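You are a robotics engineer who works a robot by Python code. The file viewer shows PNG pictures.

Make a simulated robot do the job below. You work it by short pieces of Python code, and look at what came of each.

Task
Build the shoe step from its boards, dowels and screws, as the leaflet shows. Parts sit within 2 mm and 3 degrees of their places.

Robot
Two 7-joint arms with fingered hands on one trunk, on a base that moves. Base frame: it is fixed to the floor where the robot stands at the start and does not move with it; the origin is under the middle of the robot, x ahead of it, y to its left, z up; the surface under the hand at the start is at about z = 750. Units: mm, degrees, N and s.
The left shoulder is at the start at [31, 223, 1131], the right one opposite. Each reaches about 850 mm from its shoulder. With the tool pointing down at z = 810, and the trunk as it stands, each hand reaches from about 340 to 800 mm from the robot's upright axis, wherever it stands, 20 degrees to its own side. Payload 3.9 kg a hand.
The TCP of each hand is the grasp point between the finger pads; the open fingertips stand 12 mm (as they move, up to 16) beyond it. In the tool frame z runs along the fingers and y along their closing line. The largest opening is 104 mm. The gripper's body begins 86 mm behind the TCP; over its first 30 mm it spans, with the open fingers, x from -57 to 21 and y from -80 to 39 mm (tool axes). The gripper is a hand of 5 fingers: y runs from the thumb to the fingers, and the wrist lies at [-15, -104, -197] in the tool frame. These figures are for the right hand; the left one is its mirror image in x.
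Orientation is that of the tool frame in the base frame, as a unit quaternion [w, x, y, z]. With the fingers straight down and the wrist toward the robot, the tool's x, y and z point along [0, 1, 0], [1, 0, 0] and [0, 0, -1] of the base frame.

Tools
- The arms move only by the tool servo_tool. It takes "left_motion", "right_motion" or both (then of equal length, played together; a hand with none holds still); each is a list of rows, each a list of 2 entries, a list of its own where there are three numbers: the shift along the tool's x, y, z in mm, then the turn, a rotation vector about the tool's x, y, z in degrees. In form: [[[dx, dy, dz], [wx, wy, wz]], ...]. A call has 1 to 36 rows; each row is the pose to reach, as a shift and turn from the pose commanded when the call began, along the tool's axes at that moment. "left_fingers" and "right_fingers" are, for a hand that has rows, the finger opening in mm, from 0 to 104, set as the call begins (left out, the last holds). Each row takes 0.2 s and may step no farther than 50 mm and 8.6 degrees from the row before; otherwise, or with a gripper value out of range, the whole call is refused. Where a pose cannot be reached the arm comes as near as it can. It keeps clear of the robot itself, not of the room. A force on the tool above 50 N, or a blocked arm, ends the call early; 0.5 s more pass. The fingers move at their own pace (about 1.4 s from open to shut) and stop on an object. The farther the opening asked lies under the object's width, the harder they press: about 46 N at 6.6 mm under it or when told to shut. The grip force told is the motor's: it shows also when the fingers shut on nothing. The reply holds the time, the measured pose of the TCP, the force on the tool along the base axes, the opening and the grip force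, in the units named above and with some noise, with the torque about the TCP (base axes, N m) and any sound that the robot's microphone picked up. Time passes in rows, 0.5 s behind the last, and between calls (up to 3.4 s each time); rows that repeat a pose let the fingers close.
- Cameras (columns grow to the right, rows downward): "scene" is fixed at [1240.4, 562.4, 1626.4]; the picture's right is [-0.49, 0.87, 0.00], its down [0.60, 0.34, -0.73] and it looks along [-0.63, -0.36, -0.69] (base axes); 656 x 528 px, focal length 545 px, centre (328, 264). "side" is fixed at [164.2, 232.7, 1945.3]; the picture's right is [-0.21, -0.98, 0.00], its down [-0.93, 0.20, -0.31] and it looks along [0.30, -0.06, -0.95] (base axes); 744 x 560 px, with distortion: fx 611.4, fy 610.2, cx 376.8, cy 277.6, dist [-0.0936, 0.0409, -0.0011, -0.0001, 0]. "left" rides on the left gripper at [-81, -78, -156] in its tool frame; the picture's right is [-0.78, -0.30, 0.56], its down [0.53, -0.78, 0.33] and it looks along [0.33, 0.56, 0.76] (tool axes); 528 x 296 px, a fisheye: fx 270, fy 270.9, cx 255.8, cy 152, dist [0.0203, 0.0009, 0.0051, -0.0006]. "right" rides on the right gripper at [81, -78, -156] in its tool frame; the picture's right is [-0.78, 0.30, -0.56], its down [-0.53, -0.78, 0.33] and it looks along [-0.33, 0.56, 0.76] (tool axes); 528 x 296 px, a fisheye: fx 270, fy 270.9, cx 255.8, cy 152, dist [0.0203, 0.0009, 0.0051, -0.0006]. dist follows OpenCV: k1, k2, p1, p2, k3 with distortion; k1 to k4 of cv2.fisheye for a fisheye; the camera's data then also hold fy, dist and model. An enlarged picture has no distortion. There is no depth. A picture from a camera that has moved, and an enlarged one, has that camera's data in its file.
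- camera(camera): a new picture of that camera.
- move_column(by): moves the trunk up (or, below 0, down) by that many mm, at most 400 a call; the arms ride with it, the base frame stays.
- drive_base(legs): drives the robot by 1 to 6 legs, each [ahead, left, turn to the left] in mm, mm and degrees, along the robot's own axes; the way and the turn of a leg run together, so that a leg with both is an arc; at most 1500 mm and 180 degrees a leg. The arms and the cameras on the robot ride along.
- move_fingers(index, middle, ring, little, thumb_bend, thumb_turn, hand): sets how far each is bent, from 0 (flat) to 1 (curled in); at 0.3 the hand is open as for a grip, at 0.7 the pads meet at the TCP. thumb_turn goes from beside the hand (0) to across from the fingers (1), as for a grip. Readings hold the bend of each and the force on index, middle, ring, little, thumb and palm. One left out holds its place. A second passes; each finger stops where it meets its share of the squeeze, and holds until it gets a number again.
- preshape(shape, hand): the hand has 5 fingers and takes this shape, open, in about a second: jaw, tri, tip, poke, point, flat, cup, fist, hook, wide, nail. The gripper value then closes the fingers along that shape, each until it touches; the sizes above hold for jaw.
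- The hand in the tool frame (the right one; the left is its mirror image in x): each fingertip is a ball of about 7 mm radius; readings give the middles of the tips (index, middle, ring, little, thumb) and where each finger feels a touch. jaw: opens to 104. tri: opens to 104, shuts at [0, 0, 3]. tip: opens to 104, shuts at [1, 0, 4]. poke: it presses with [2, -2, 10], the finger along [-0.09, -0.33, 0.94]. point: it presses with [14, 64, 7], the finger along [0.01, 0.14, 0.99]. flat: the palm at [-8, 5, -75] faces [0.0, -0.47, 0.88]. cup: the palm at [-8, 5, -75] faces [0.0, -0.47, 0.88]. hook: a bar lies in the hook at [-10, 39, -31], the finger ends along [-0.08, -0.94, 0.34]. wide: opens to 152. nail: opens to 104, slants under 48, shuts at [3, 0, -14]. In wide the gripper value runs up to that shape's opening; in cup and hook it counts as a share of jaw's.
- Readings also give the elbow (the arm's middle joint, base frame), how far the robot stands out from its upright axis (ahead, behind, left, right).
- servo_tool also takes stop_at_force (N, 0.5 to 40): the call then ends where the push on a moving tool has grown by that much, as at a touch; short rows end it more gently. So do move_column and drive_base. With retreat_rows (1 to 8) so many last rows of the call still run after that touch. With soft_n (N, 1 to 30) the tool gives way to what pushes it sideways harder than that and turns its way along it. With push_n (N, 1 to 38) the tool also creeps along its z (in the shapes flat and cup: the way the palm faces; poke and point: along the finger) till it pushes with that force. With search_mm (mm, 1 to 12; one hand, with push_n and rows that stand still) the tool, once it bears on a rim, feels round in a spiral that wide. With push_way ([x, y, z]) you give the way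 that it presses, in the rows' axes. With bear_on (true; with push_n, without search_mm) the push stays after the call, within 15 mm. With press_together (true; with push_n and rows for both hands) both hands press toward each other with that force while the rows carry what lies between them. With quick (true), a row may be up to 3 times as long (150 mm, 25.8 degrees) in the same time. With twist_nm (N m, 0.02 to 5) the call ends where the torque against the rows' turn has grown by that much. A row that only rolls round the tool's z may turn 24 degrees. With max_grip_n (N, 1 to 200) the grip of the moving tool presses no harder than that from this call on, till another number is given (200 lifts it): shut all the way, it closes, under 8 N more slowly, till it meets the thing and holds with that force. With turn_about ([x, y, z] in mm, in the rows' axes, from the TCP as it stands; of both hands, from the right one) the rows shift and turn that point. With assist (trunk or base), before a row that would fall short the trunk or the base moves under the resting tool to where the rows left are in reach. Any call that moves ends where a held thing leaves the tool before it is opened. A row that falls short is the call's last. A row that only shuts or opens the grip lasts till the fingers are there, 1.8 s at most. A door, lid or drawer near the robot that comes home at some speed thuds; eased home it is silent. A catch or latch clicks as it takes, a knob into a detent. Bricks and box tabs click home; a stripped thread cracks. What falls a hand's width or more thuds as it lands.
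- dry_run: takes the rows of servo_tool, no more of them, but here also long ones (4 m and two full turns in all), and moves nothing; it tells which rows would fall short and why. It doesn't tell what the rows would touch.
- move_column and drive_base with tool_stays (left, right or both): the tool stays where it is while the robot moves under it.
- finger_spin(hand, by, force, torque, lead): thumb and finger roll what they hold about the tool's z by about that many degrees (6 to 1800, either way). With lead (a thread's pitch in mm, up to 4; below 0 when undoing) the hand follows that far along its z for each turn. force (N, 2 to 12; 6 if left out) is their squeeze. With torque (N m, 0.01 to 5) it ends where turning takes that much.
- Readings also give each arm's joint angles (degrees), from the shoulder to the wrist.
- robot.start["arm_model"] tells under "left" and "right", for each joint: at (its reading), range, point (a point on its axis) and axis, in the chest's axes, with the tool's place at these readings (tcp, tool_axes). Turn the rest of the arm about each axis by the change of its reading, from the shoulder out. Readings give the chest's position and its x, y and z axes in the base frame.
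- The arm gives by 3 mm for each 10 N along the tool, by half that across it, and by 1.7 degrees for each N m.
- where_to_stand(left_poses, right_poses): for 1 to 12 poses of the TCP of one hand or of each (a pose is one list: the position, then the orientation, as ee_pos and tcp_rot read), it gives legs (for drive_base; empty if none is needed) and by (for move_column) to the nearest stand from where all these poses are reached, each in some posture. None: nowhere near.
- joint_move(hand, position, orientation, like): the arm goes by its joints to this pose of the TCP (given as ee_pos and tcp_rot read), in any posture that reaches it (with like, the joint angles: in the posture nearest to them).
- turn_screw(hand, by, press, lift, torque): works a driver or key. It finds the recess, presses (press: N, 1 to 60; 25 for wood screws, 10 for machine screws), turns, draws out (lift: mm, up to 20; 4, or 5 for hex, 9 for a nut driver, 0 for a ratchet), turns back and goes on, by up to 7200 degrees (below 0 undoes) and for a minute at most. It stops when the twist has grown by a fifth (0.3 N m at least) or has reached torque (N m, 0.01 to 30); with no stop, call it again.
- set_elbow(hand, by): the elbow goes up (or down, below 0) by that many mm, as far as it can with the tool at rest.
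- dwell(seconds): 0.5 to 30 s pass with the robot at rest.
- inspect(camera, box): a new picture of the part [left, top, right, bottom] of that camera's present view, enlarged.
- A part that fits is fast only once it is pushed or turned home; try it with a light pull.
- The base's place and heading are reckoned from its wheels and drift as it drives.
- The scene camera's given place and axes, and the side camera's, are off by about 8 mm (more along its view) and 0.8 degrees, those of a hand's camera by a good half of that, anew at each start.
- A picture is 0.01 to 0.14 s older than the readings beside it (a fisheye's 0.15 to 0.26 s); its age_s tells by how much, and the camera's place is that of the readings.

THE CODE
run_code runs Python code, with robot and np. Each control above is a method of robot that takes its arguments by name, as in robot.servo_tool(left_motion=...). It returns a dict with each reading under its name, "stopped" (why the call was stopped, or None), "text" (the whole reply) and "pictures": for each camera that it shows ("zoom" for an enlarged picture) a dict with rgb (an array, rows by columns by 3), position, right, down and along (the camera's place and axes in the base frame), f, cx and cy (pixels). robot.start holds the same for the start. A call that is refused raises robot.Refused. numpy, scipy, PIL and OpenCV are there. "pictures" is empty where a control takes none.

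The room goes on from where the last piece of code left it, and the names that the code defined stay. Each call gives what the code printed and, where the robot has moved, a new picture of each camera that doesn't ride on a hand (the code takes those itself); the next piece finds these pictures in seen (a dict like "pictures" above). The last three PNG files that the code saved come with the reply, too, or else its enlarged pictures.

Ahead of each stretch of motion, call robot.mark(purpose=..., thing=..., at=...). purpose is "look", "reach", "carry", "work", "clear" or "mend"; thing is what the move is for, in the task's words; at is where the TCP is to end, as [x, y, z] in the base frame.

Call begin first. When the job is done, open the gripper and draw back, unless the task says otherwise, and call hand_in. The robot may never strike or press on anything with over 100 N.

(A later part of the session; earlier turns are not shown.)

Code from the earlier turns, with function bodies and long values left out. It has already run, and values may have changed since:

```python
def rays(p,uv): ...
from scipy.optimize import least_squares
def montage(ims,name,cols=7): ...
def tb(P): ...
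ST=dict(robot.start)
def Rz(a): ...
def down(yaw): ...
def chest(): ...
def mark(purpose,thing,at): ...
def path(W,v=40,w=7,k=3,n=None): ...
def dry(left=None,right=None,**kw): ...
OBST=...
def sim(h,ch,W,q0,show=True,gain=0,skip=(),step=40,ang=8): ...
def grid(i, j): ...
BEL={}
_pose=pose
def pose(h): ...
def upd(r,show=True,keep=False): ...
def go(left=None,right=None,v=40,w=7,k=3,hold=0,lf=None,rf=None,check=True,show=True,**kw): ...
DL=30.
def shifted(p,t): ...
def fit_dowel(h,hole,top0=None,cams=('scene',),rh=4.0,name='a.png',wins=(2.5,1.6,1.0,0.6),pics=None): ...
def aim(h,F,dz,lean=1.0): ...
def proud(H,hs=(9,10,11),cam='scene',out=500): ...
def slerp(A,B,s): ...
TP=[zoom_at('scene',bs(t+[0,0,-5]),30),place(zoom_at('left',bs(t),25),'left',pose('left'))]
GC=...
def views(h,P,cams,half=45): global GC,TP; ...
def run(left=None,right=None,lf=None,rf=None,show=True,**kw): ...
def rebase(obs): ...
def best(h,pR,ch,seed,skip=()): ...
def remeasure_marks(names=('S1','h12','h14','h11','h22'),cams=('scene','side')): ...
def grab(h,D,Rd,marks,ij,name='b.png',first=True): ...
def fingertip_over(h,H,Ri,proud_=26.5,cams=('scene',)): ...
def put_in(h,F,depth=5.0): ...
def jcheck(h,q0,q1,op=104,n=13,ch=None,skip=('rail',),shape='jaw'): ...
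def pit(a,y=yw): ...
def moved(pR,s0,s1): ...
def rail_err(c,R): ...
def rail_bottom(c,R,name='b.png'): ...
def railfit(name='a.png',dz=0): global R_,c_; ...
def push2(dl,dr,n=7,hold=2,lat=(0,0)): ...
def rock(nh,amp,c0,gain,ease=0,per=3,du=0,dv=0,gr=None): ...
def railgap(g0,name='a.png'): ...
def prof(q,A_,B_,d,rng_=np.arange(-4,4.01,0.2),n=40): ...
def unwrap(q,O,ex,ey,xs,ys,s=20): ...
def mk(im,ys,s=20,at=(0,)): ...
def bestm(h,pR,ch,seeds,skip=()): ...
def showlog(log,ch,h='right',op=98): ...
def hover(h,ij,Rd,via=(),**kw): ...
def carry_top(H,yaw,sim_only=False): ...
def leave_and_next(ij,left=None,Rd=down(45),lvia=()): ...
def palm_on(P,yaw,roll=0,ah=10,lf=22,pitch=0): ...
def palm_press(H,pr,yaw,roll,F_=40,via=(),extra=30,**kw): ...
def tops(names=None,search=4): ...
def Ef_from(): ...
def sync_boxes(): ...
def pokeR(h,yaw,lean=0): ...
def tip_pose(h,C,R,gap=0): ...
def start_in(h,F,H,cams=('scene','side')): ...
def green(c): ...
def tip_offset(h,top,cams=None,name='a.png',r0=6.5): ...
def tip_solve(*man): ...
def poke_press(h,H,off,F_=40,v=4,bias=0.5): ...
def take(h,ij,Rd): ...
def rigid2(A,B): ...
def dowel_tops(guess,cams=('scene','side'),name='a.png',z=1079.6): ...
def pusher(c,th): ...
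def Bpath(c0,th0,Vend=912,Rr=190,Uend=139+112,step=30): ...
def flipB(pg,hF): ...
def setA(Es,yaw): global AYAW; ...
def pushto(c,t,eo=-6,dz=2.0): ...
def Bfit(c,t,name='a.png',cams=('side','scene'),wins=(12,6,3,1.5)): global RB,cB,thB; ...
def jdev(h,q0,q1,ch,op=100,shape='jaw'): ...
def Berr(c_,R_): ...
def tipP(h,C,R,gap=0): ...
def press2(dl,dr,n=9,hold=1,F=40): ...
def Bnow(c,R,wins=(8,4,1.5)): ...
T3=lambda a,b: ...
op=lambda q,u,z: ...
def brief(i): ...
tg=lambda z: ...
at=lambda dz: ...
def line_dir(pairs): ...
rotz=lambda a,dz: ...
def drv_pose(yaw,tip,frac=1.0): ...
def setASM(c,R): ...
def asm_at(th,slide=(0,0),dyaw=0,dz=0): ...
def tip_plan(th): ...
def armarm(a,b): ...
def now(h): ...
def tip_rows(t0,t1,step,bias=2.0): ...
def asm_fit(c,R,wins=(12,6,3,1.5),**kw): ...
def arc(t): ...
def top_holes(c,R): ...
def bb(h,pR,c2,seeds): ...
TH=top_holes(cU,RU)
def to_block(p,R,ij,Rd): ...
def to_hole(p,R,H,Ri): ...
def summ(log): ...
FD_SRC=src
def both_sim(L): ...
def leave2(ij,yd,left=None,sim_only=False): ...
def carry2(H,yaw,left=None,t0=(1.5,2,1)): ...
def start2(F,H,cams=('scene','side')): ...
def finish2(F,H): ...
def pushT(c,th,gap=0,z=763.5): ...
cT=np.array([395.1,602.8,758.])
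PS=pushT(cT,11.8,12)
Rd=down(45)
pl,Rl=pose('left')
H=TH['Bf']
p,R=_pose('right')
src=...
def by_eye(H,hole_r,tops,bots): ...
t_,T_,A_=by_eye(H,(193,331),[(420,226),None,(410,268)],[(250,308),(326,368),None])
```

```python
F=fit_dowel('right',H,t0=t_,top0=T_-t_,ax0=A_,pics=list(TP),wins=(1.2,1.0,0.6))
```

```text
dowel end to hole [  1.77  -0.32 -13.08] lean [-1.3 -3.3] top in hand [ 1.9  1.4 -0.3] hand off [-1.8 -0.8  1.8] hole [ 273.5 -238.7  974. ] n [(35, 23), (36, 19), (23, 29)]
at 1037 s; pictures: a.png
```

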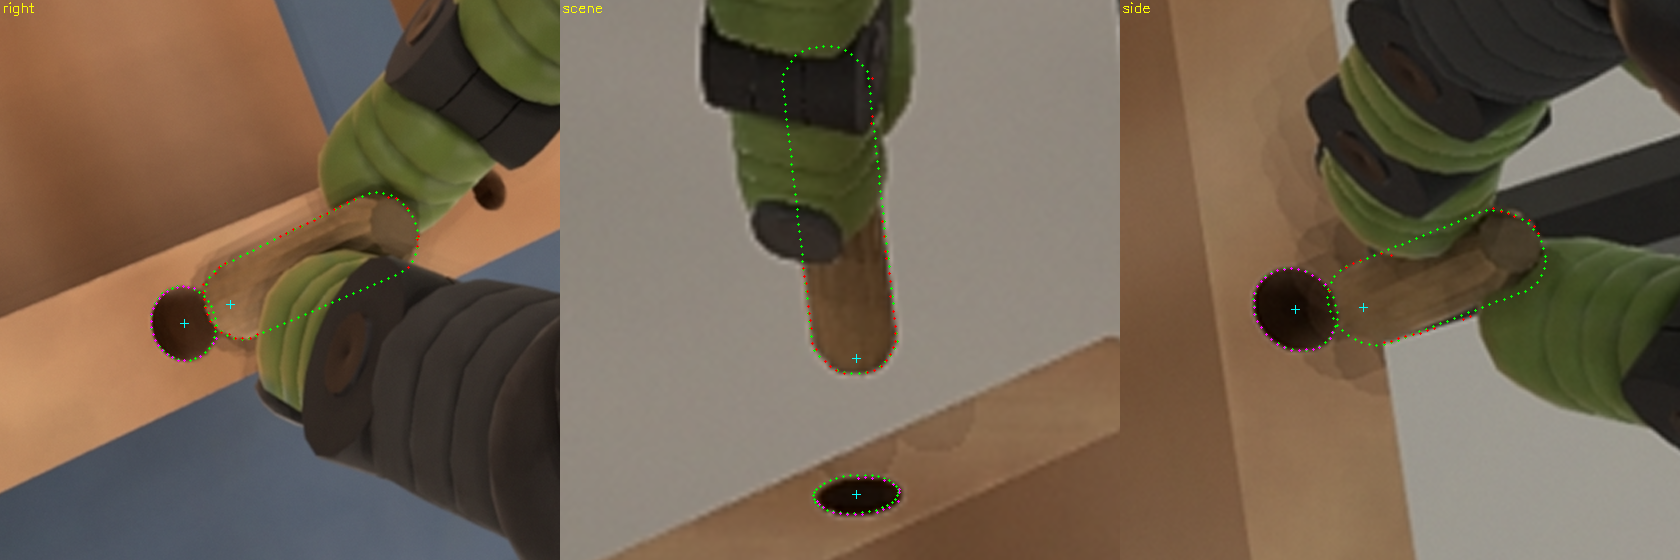

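```python
def refit_dowel(H,tin,axin,t0,wins=(2.2,1.6,1.0,0.6)):
    BEL.pop('right',None); p,R=_pose('right'); views('right',(p+H)/2,('right','scene','side'),28)
    # first lock the hand camera on the hole alone
    return fit_dowel('right',H,t0=t0,top0=p+R@tin,ax0=R@axin,pics=list(TP),wins=wins)
def start2(F,H):
    p,R=_pose('right'); tin=R.T@(F['top']-F['t']-p); axin=R.T@F['ax']
    go(right=[aim('right',F,2.5,lean=0.7)],v=5,k=1,hold=1,show=False)
    return refit_dowel(H,tin,axin,F['t'])
F=start2(F,H)
```

```text
dowel end to hole [-0.68  0.88 -2.52] lean [ 0.7 -1.3] top in hand [ 2.4  1.1 -0.6] hand off [-0.7 -0.5  1.5] hole [ 273.4 -238.4  974. ] n [(40, 16), (26, 15), (29, 15)]
at 1038 s; pictures: scene, side, a.png
```

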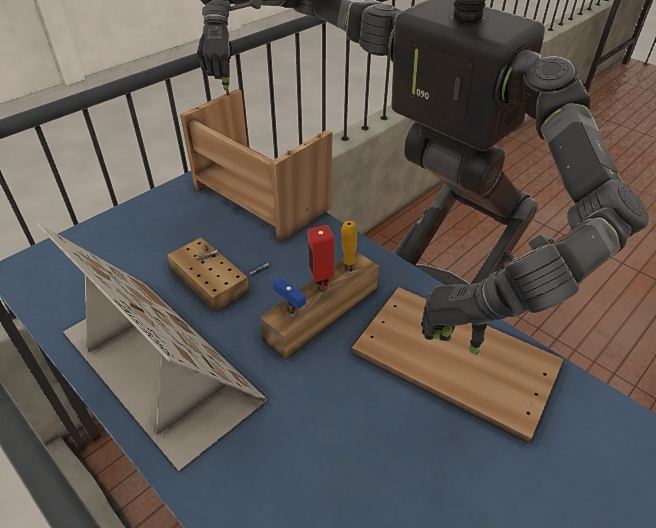

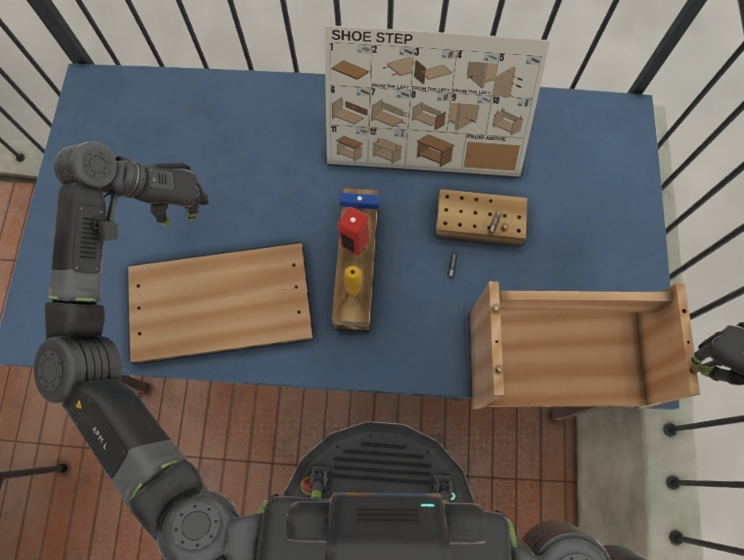

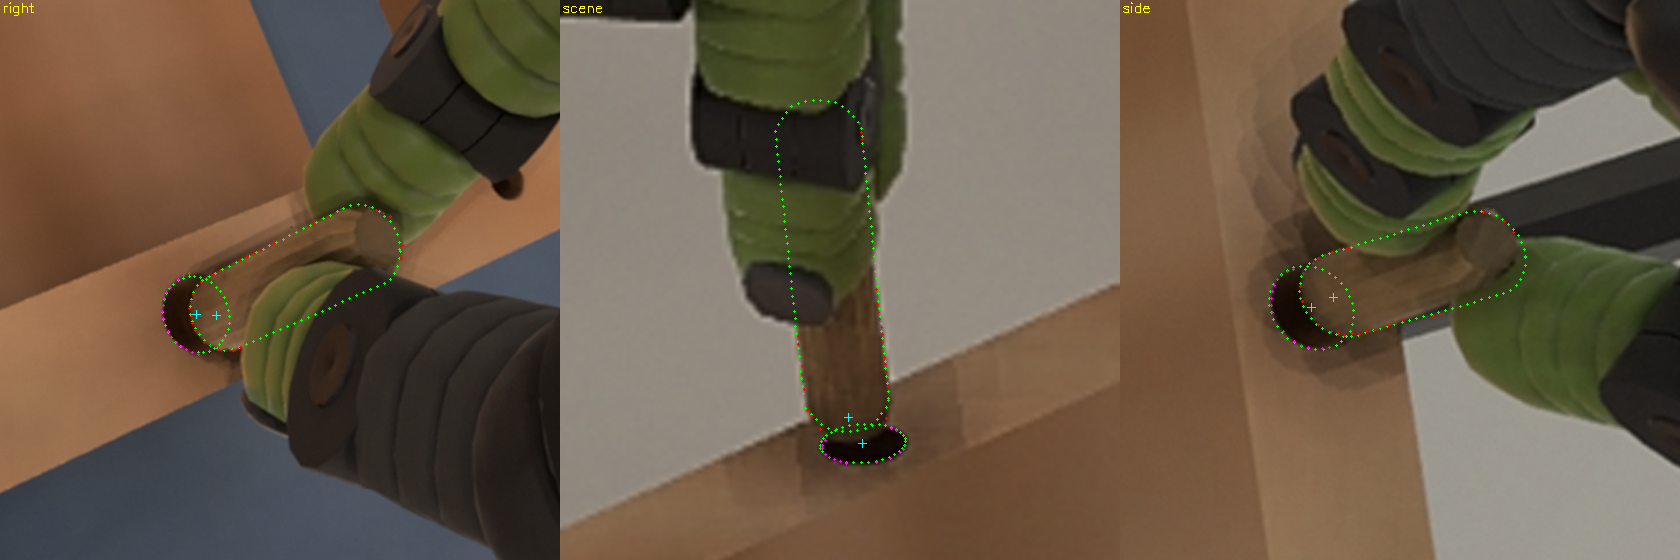

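```python
finish2(F,H)
OBST['dBf']=(tuple(TH['Bf']),tuple(TH['Bf']+[0,0,24]),5)
leave2((0,1),15,sim_only=True)
```

```text
went in by 2.6 [[1.2, 7.9, 5.7], [-0.2, -9.6, 2.8]] [[1.0, 3.7, 4.0], None, None, None, [0.9, -5.5, 4.0]] True
right p [ 274.7 -239.5  999.3] read-p [-0.  0.  0.] dR [-0.  0. -0.] F [ 0.6 -2.4  0.1] M [0.03 0.02 0.04] gap 0.4 grip 5.1 ff [5.0, 0.1, 0.1, 0.0, 5.9, 0.0] q [100, 106, -84, 103, 121, -76, -48] elb [ -86. -294. 1129.]
right ((31, 'elbow', 'dBf'), 34, np.float64(0.0), [83, 42, -91, 81, 63, -48, 34], array([ 236., -181., 1082.]))
at 1040 s; pictures: scene, side, b.png
```

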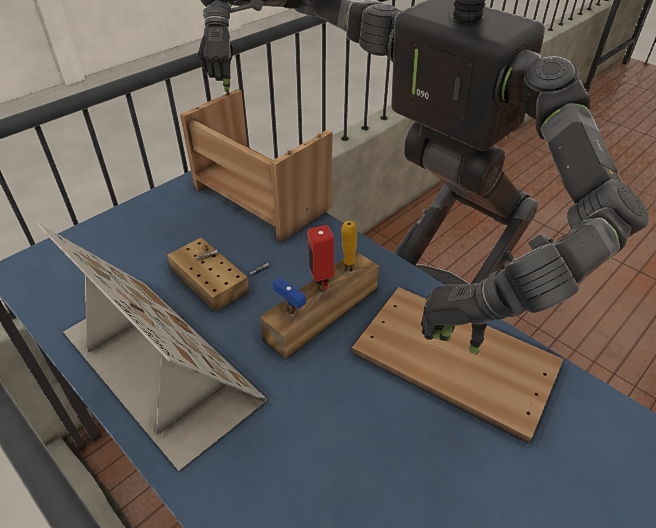

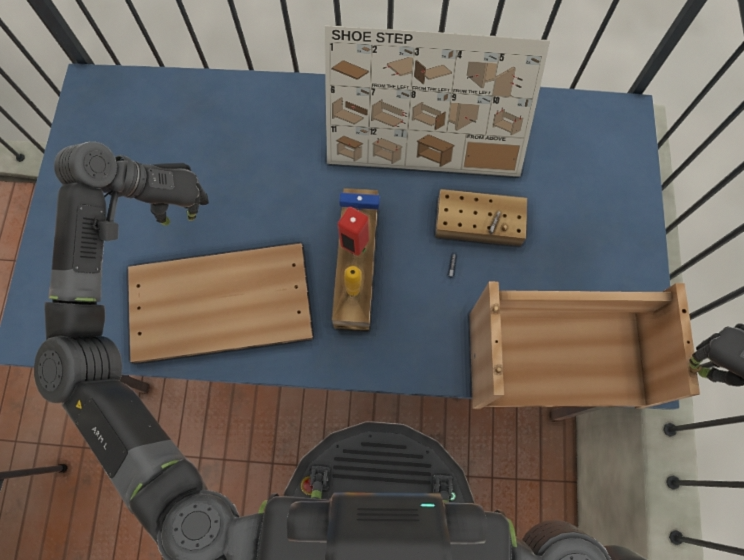

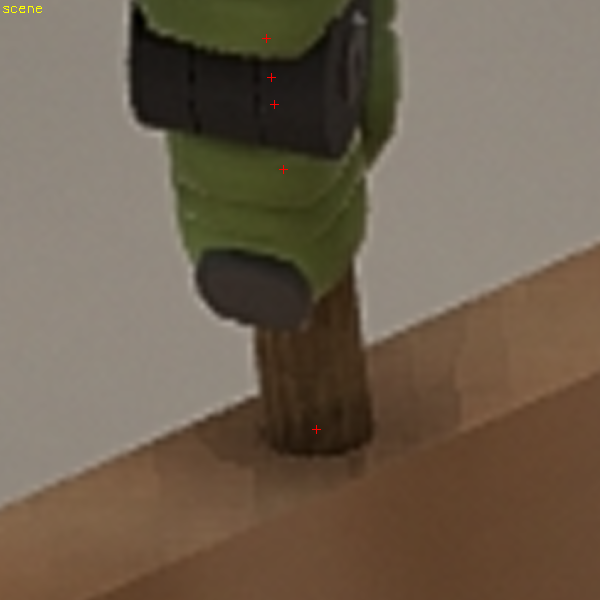

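```python
Dt=leave2((0,1),15)
Rd=down(15); q2,log=sim('right',chest(),[pose('right'),(np.r_[grid(0,1)[:2],810],Rd)],np.array(ST['right_joint angles']),show=False); print(summ(log))
montage([proud(TH['Bf'],hs=(25,26,27))],'a.png',1)
```

```text
right ((31, 'elbow', 'dBf'), 34, np.float64(0.0), [83, 42, -91, 81, 63, -48, 34], array([ 236., -181., 1082.]))
t=1046.1  
right p [572.8  36.8 829.6] read-p [0. 0. 0.] dR [0. 0. 0.] F [ 0.9 -0.  -0.5] M [-0.01 -0.01  0.01] gap 19.4 grip 0.1 ff [0.0, 0.0, 0.1, 0.1, 0.1, 0.1] q [82, 42, -91, 82, 62, -47, 34] elb [ 239. -184. 1082.]
pnp right off the reading [ 0.35  0.59  0.82  0.02 -0.01 -0.03] res [0.09 0.04 0.03 0.05 0.01 0.04 0.04 0.07]
right at [573.2   37.37 830.42]
dowel top [575.41  36.21 810.  ] off grid [0.7 0.5] score 3.6
((20, 'fore', 'rail'), 55, np.float64(0.0), [80, 41, -91, 80, 61, -45, 35], array([ 237., -177., 1073.]))
at 1046 s; pictures: scene, side, c.png, b.png, a.png
```

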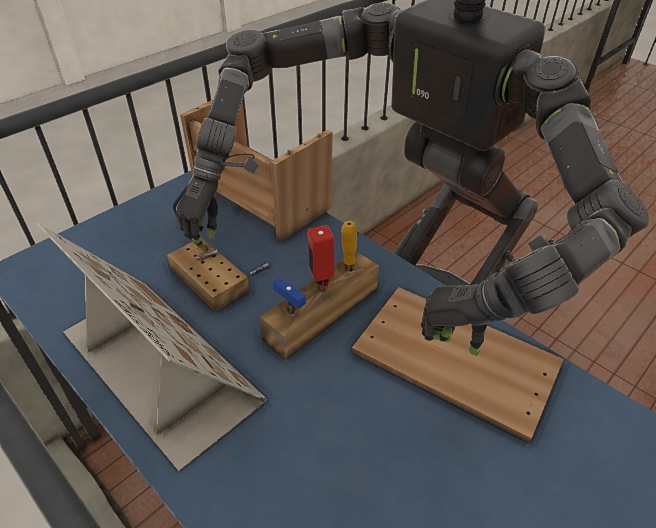

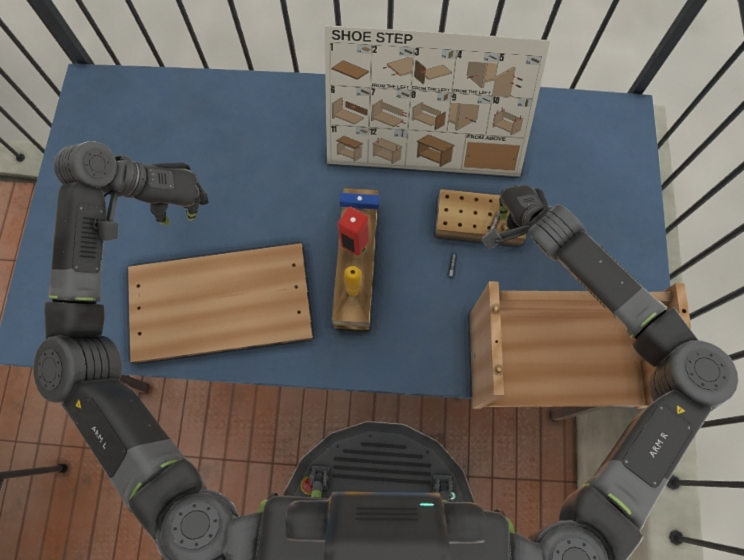

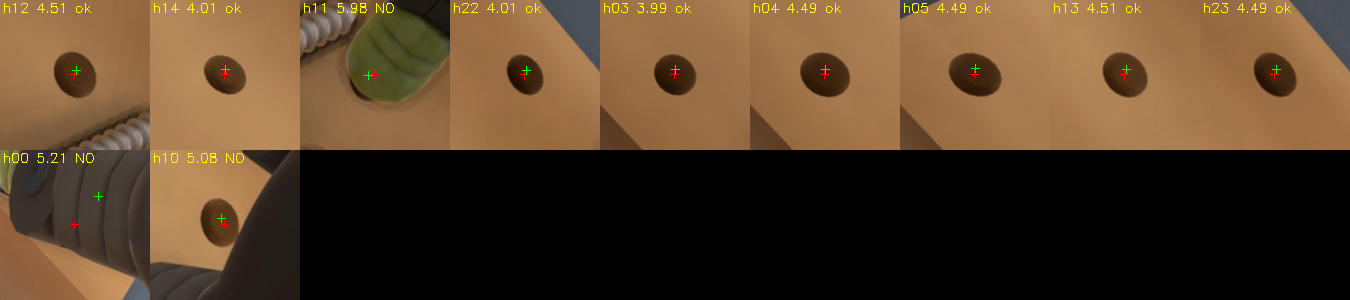

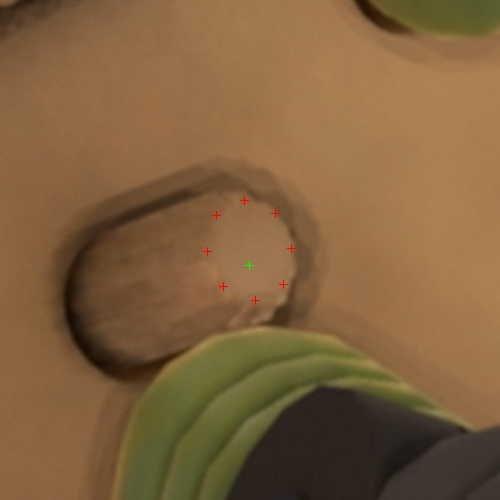

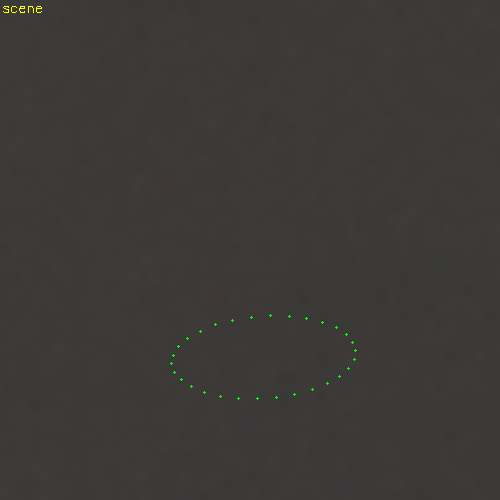

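```python
p,R=take('right',(0,1),Rd)
H=TH['Bb']
p,R=pose('right'); Ri=down(30); W=to_hole(p,R,H+[0,0,0],Ri)
L={'right':[(p+[0,0,z_],R) for z_ in(4,10,18,28)]+path([(p+[0,0,28],R)]+W[1:],v=40,w=7,k=3)}
o=both_sim(L); assert min(l[5] for l in o['right'])[0]>12
mark('carry','dowel',H+[0,0,24]); r=run(**L); print(np.array(ST['right_fingertips'])[[0,4]].tolist(),ST.get('right_touch'))
F=refit_dowel(H,np.array([1.2,0.5,-0.7]),np.array([0,0,1.]),np.array([-0.5,-0.5,1]),wins=(2.5,2,1.6,1.0,0.6))
montage([proud(TH['Bf'],hs=(25,26,27))],'b.png',1)
```

```text
pnp right off the reading [ 0.35  0.59  0.82  0.02 -0.01 -0.03] res [0.09 0.04 0.03 0.04 0.01 0.04 0.04 0.07]
right at [573.2   37.37 830.42]
dowel top [575.31  36.21 810.  ] off grid [0.6 0.5] score 3.3
pnp right off the reading [ 0.38 -0.97  1.08  0.05  0.01 -0.14] res [0.07 0.07 0.12 0.08 0.02 0.07 0.03 0.08]
right at [575.7   32.8  811.18]
dowel top [575.31  36.31 810.  ] off grid [0.  0.1] score 5.3
dowel in hand axes [3.38 0.35 1.16]
pnp right off the reading [ 0.45 -2.11  0.31  0.05  0.02 -0.15] res [0.06 0.03 0.12 0.05 0.06 0.08 0.03 0.05]
right at [575.15  35.12 810.31]
dowel top [575.41  36.31 810.  ] off grid [0.1 0. ] score 6.3
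dowel in hand axes [0.97 0.33 0.31]
t=1049.6  {'left_mean force': [-0.02, 0.05, 0.03], 'right_mean force': [0.14, 0.03, 0.17], 'right_touch': [[0.8, 2.2, 5.0], None, None, None, [-0.9, -5.6, 4.0]]}
right p [575.1  35.1 810.3] read-p [-0.3  2.  -0.3] dR [-0.1  0.   0.1] F [ 0.9 -0.3  0.5] M [ 0.02  0.02 -0.07] gap 0.0 grip 5.0 ff [6.0, 0.0, 0.1, 0.0, 5.6, 0.0] q [80, 41, -91, 80, 60, -46, 35] elb [ 237. -179. 1072.]
[[1.0, 6.9, 5.2], [0.4, -11.0, 3.4]] [[0.8, 2.2, 5.0], None, None, None, [-0.9, -5.6, 4.0]]
right ((23, 'fore', 'rail'), 42, np.float64(0.0), [97, 92, -80, 96, 107, -70, -26], array([  -5., -302., 1140.]))
t=1054.4  {'right_touch': [[-0.7, 2.0, 4.0], None, None, None, [-0.3, -5.5, 3.1]]}
right p [ 374.4 -229.7 1009.7] read-p [0. 0. 0.] dR [0. 0. 0.] F [-0.2  0.3  0. ] M [ 0.   -0.01  0.01] gap 0.6 grip 2.9 ff [4.1, 0.0, 0.1, 0.0, 4.1, 0.0] q [93, 92, -76, 97, 107, -69, -26] elb [  -4. -302. 1138.]
[[1.0, 6.9, 5.2], [0.4, -11.0, 3.4]] [[-0.7, 2.0, 4.0], None, None, None, [-0.3, -5.5, 3.1]]
dowel end to hole [ 1.63 -2.43 -7.3 ] lean [-2.9 -1.8] top in hand [ 0.7  2.  -0.5] hand off [-2.6 -1.2  1. ] hole [ 373.3 -232.7  974. ] n [(25, 15), (40, 32), (13, 8)]
at 1054 s; pictures: scene, side, a.png, b.png
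```

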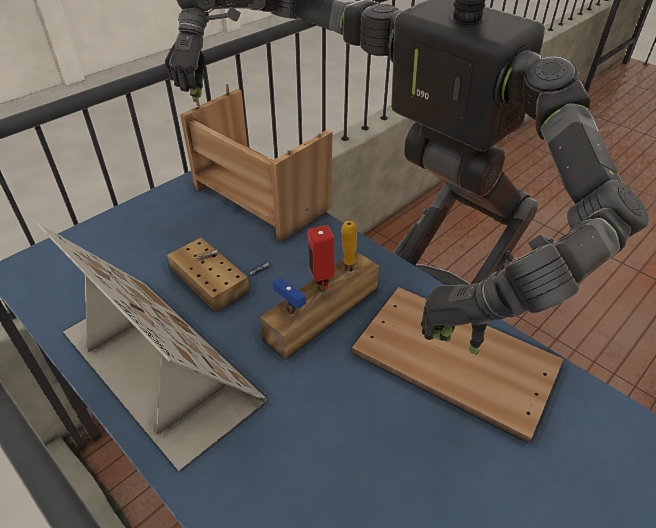

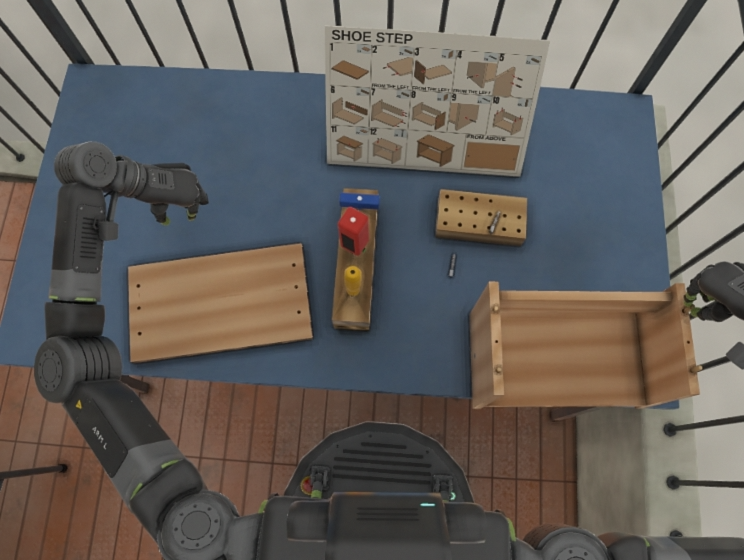

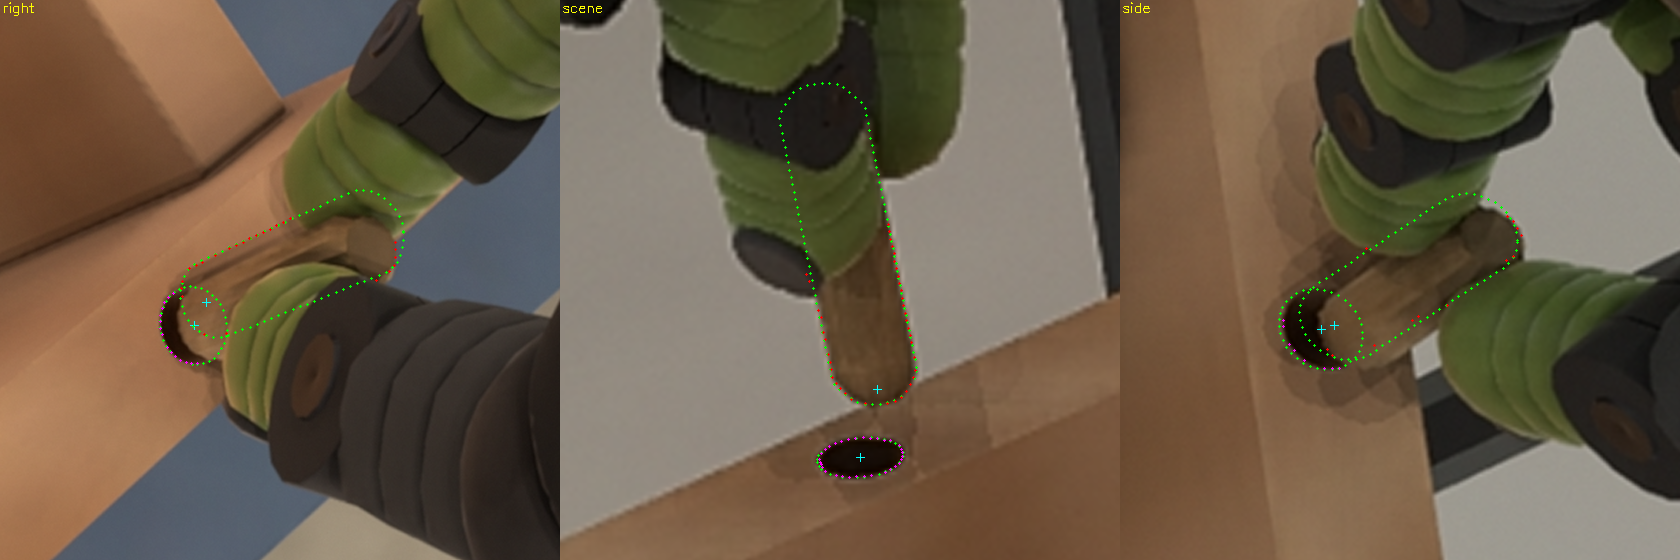

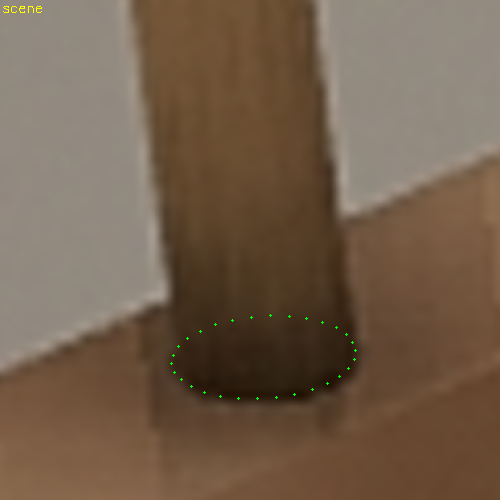

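```python
montage([g[0] for g in GC],'b.png',3)
```

```text
at 1054 s; pictures: b.png
```

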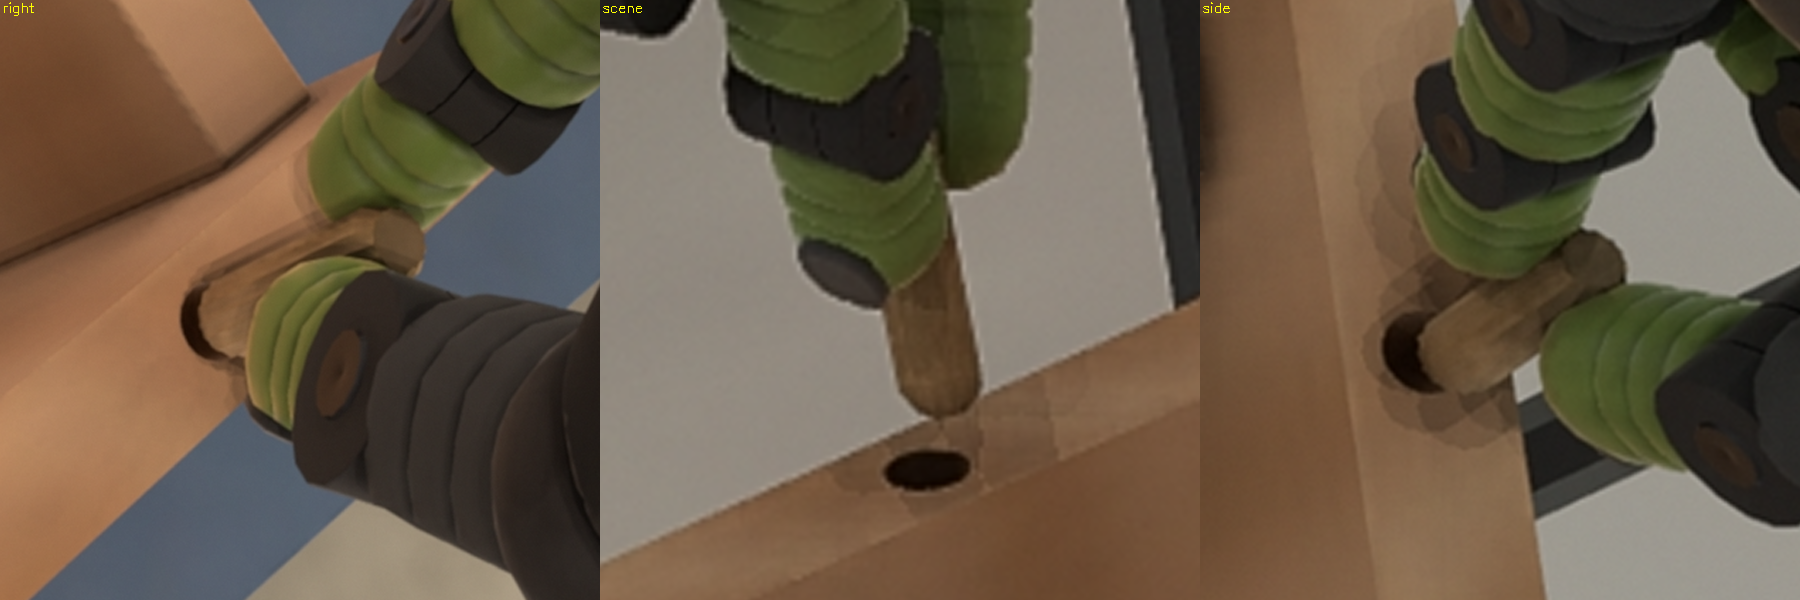

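```python
t_,T_,A_=by_eye(H,(214,322),[(399,240),None,(395,259)],[(228,322),(341,402),(251,357)])
F=fit_dowel('right',H,t0=t_,top0=T_-t_,ax0=A_,pics=list(TP),wins=(1.0,0.8,0.6),name='b.png')
F=start2(F,H)
```

```text
t [-3.5 -1.1  2.8] end to hole [ 2.2 -0.7 -6.2] lean [-3.2 -3. ] res 0.28
dowel end to hole [ 2.65 -0.74 -6.3 ] lean [-3.6 -3. ] top in hand [-0.9  1.7  2.6] hand off [-3.7 -0.7  3.1] hole [ 373.3 -232.7  974. ] n [(38, 13), (45, 30), (32, 14)]
dowel end to hole [-0.73 -0.25 -2.92] lean [-0.1  0.2] top in hand [-0.5  0.5  1.6] hand off [-1.1 -1.2  3.2] hole [ 373.2 -233.   974. ] n [(39, 17), (34, 22), (33, 16)]
at 1055 s; pictures: scene, side, b.png, a.png
```

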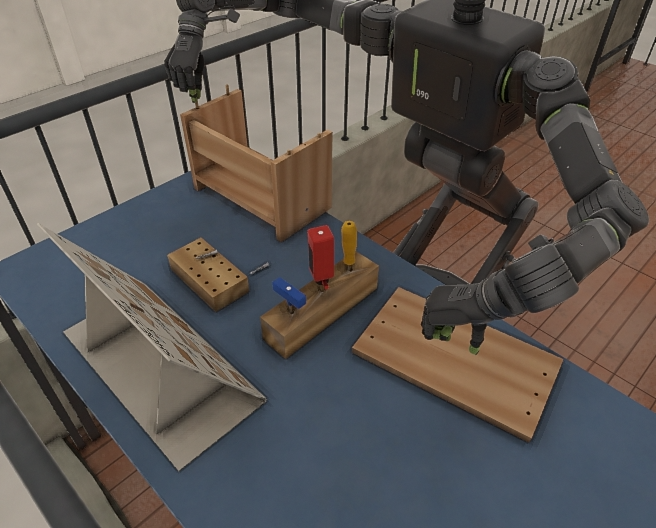

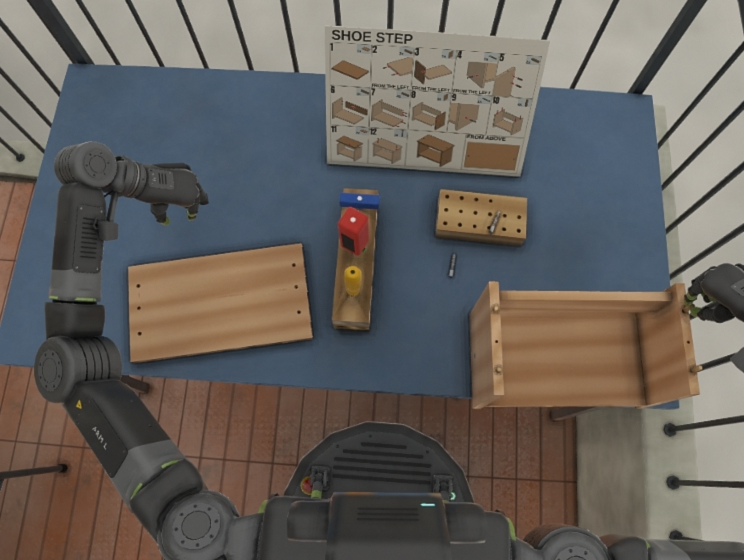

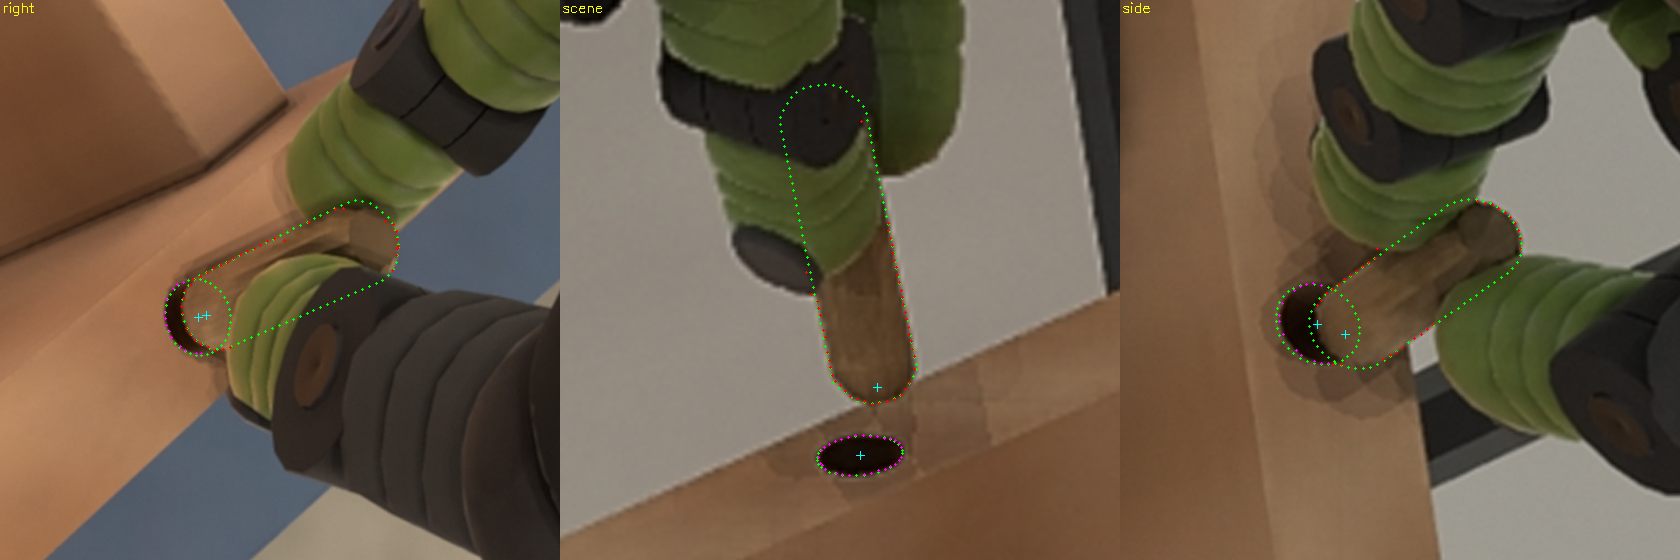

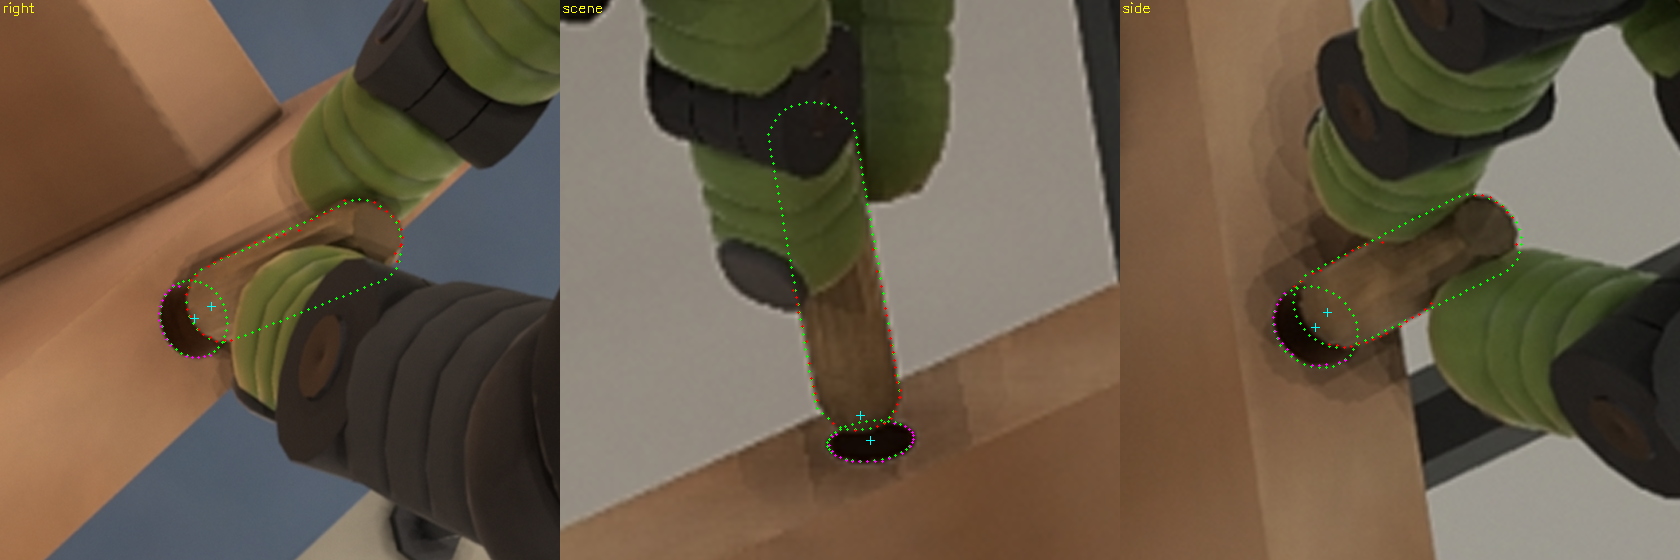

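```python
import time
finish2(F,H)
```

```text
went in by 2.5 [[1.0, 6.0, 5.0], [1.3, -12.0, 3.4]] [[1.7, 2.0, 5.0], None, None, None, [-0.1, -6.3, 3.5]] True
right p [ 374.8 -234.8  999.9] read-p [0. 0. 0.] dR [ 0. -0.  0.] F [-0.2  1.3  0.8] M [ 0.05 -0.01  0.01] gap 0.0 grip 3.7 ff [5.9, 0.0, 0.1, 0.1, 5.3, 0.0] q [91, 93, -77, 97, 111, -65, -29] elb [ -14. -302. 1140.]
at 1057 s; pictures: scene, side, b.png
```

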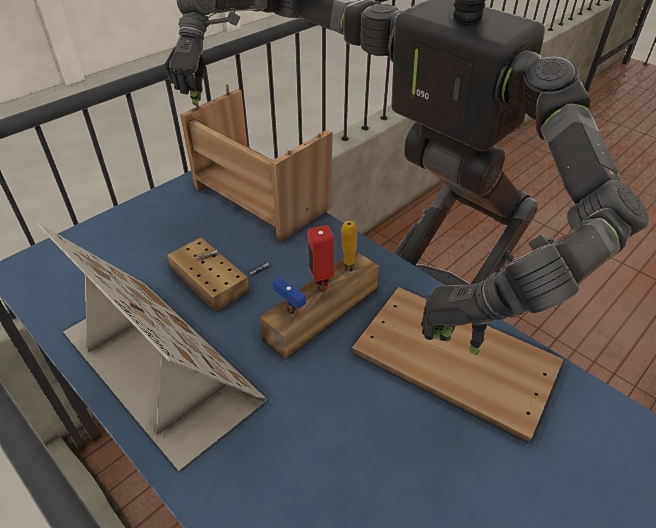

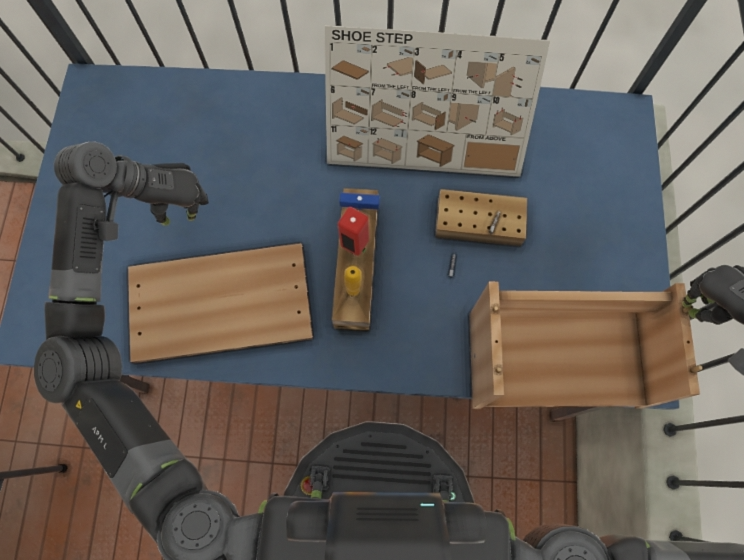

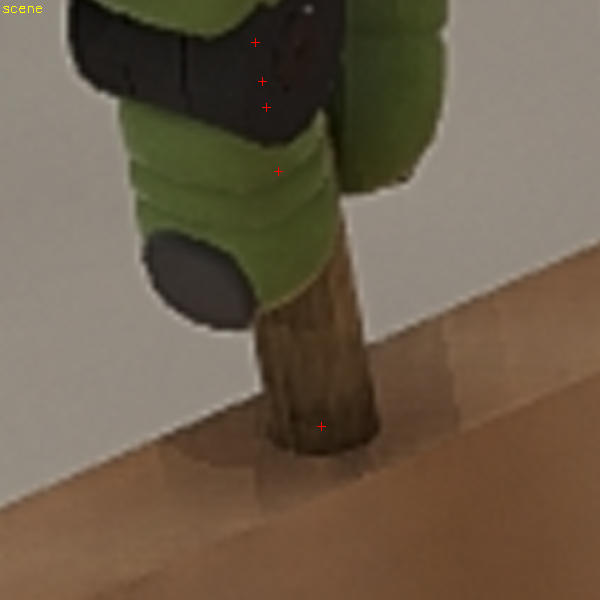

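```python
print(ST['left_fingertips'])
ft=np.array(ST['left_fingertips'])*[-1,1,1]
for yaw in (10,20,30):
    R=pokeR('right',yaw)
    for nm in ('Bb','Bf'):
        H_=TH[nm]; p=H_+[0,0,10+7]-R@ft[0]
        print(yaw,nm,p.round(1),'tips',((R@ft.T).T+p).round(0).tolist())
```

```text
[[-1.9, -1.6, 3.3], [9.2, -4.0, -47.0], [24.3, -7.2, -55.7], [38.7, -8.2, -61.1], [-1.4, -46.4, 2.9]]
10 Bb [ 374.  -235.2  994.5] tips [[373.0, -233.0, 991.0], [358.0, -252.0, 1036.0], [355.0, -268.0, 1042.0], [355.0, -283.0, 1046.0], [331.0, -240.0, 977.0]]
10 Bf [ 274.2 -240.5  994.5] tips [[273.0, -238.0, 991.0], [258.0, -257.0, 1036.0], [255.0, -273.0, 1042.0], [255.0, -289.0, 1046.0], [232.0, -246.0, 977.0]]
20 Bb [ 374.4 -235.   994.5] tips [[373.0, -233.0, 991.0], [361.0, -254.0, 1036.0], [361.0, -271.0, 1042.0], [364.0, -286.0, 1046.0], [333.0, -247.0, 977.0]]
20 Bf [ 274.5 -240.3  994.5] tips [[273.0, -238.0, 991.0], [261.0, -259.0, 1036.0], [261.0, -276.0, 1042.0], [264.0, -291.0, 1046.0], [233.0, -253.0, 977.0]]
30 Bb [ 374.7 -234.8  994.5] tips [[373.0, -233.0, 991.0], [365.0, -256.0, 1036.0], [368.0, -272.0, 1042.0], [373.0, -286.0, 1046.0], [336.0, -254.0, 977.0]]
30 Bf [ 274.9 -240.1  994.5] tips [[273.0, -238.0, 991.0], [265.0, -261.0, 1036.0], [268.0, -278.0, 1042.0], [273.0, -292.0, 1046.0], [237.0, -259.0, 977.0]]
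at 1057 s; pictures: none, as the robot has not moved
```

```python
q0=np.array(ST['right_joint angles']); ch=chest()
for yaw,lean in ((30,0),(35,0),(30,5),(40,0),(35,5)):
    R=pokeR('right',yaw,lean); W=[pose('right'),(pose('right')[0]+[0,0,22],pose('right')[1])]
    for nm in ('Bb','Bf'):
        H_=TH[nm]; p=H_+[0,0,10+7]-R@ft[0]; W+=[(p+[0,0,25],R),(p,R),(p+[0,0,32],R)]
    print(yaw,lean,'thumb',(R@ft[4]+p).round(0)); dry(right=W[1:],v=40,w=8,k=1)
    q,log=sim('right',ch,W,q0,show=False,skip=('ASM','dBf')); print(summ(log))
print(OBST.keys())
```

```text
30 0 thumb [ 237. -259.  977.]
dry 9 rows: ['every row is in reach']
((52, 'wrist', 'handrail'), 27, np.float64(0.0), [93, 117, -82, 106, 136, -59, -49], array([-143., -276., 1138.]))
35 0 thumb [ 239. -263.  977.]
dry 9 rows: ['every row is in reach']
((48, 'wrist', 'handrail'), 24, np.float64(0.0), [93, 114, -82, 103, 139, -63, -54], array([-131., -280., 1140.]))
30 5 thumb [ 236. -260.  980.]
dry 8 rows: ['every row is in reach']
((58, 'hand', 'B'), 31, np.float64(0.0), [93, 114, -79, 106, 130, -62, -42], array([-131., -280., 1140.]))
40 0 thumb [ 241. -266.  977.]
dry 9 rows: ['every row is in reach']
((44, 'wrist', 'handrail'), 21, np.float64(0.0), [92, 112, -81, 100, 141, -67, -58], array([-119., -285., 1141.]))
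35 5 thumb [ 238. -263.  980.]
dry 8 rows: ['every row is in reach']
((58, 'hand', 'B'), 30, np.float64(0.0), [93, 112, -79, 103, 133, -66, -48], array([-121., -284., 1140.]))
dict_keys(['sdrv', 'key', 'rack', 'handrail', 'drv', 'dBf'])
at 1057 s; pictures: scene, side
```

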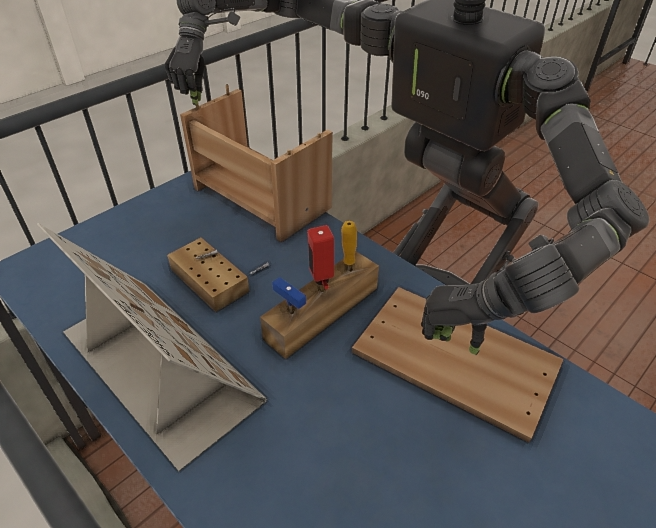

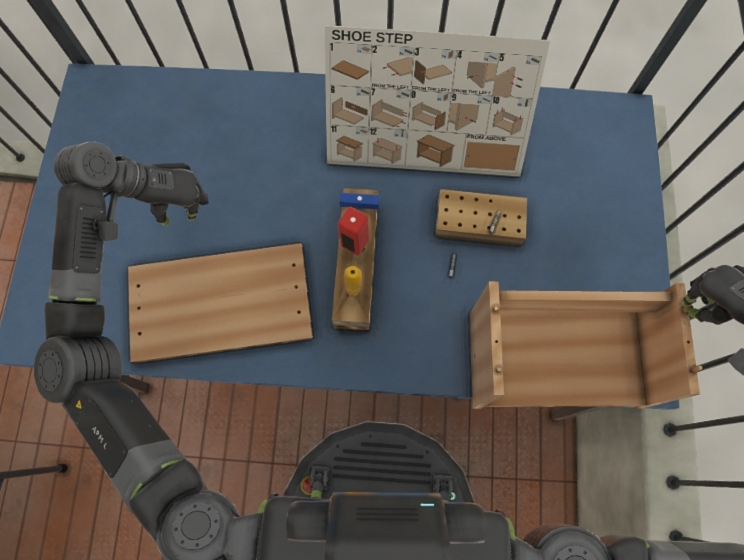

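```python
p,R=pose('right'); Rp=pokeR('right',30,3); H=TH['Bb']
pe=H+[0,0,27+7+14]-Rp@ft[0]
mark('clear','dowel',pe)
r=run(right=[(p,R)]*2,rf=22,show=False); print(ST['right_finger_gap'],ST['right_finger forces'])
go(right=[(p+[0,0,18],R),(pe,Rp)],v=12,w=7,k=2,max_grip_n=200)
mark('reach','dowel',pe-[0,0,9])
upd(robot.preshape(shape='poke',hand='right'),False)
upd(robot.move_fingers(thumb_bend=0.4,hand='right'),False)
print(ST['right_fingertips'])
go(right=[tip_pose('right',H+[0,0,27],Rp,5)],v=6,k=1,hold=1)
```

```text
22.9 [0.1, 0.1, 0.1, 0.1, 0.1, 0.0]
t=1060.1  
right p [ 374.9 -234.7 1025.4] read-p [-0.3  1.7  0.3] dR [-0.3 -0.2 -0.2] F [ 0.5 -0.7  0.5] M [ 0.01  0.03 -0.01] gap 22.9 grip 0.1 ff [0.1, 0.0, 0.0, 0.0, 0.1, 0.0] q [92, 98, -79, 96, 126, -57, -39] elb [ -43. -303. 1136.]
[[1.7, 2.6, 4.7], [-9.1, -4.0, -47.2], [-24.2, -7.8, -54.4], [-36.6, -8.2, -61.4], [-1.5, -44.9, 2.1]]
t=1063.8  
right p [ 371.  -236.8 1016.6] read-p [ 0.2 -0.7 -0.8] dR [ 0.5 -0.  -0.1] F [ 0.1  0.2 -0.4] M [ 0.01 -0.01  0.02] gap 33.8 grip 0.1 ff [0.0, 0.0, 0.0, 0.0, 0.0, 0.0] q [91, 99, -81, 95, 129, -56, -42] elb [ -45. -300. 1139.]
at 1064 s; pictures: scene, side
```

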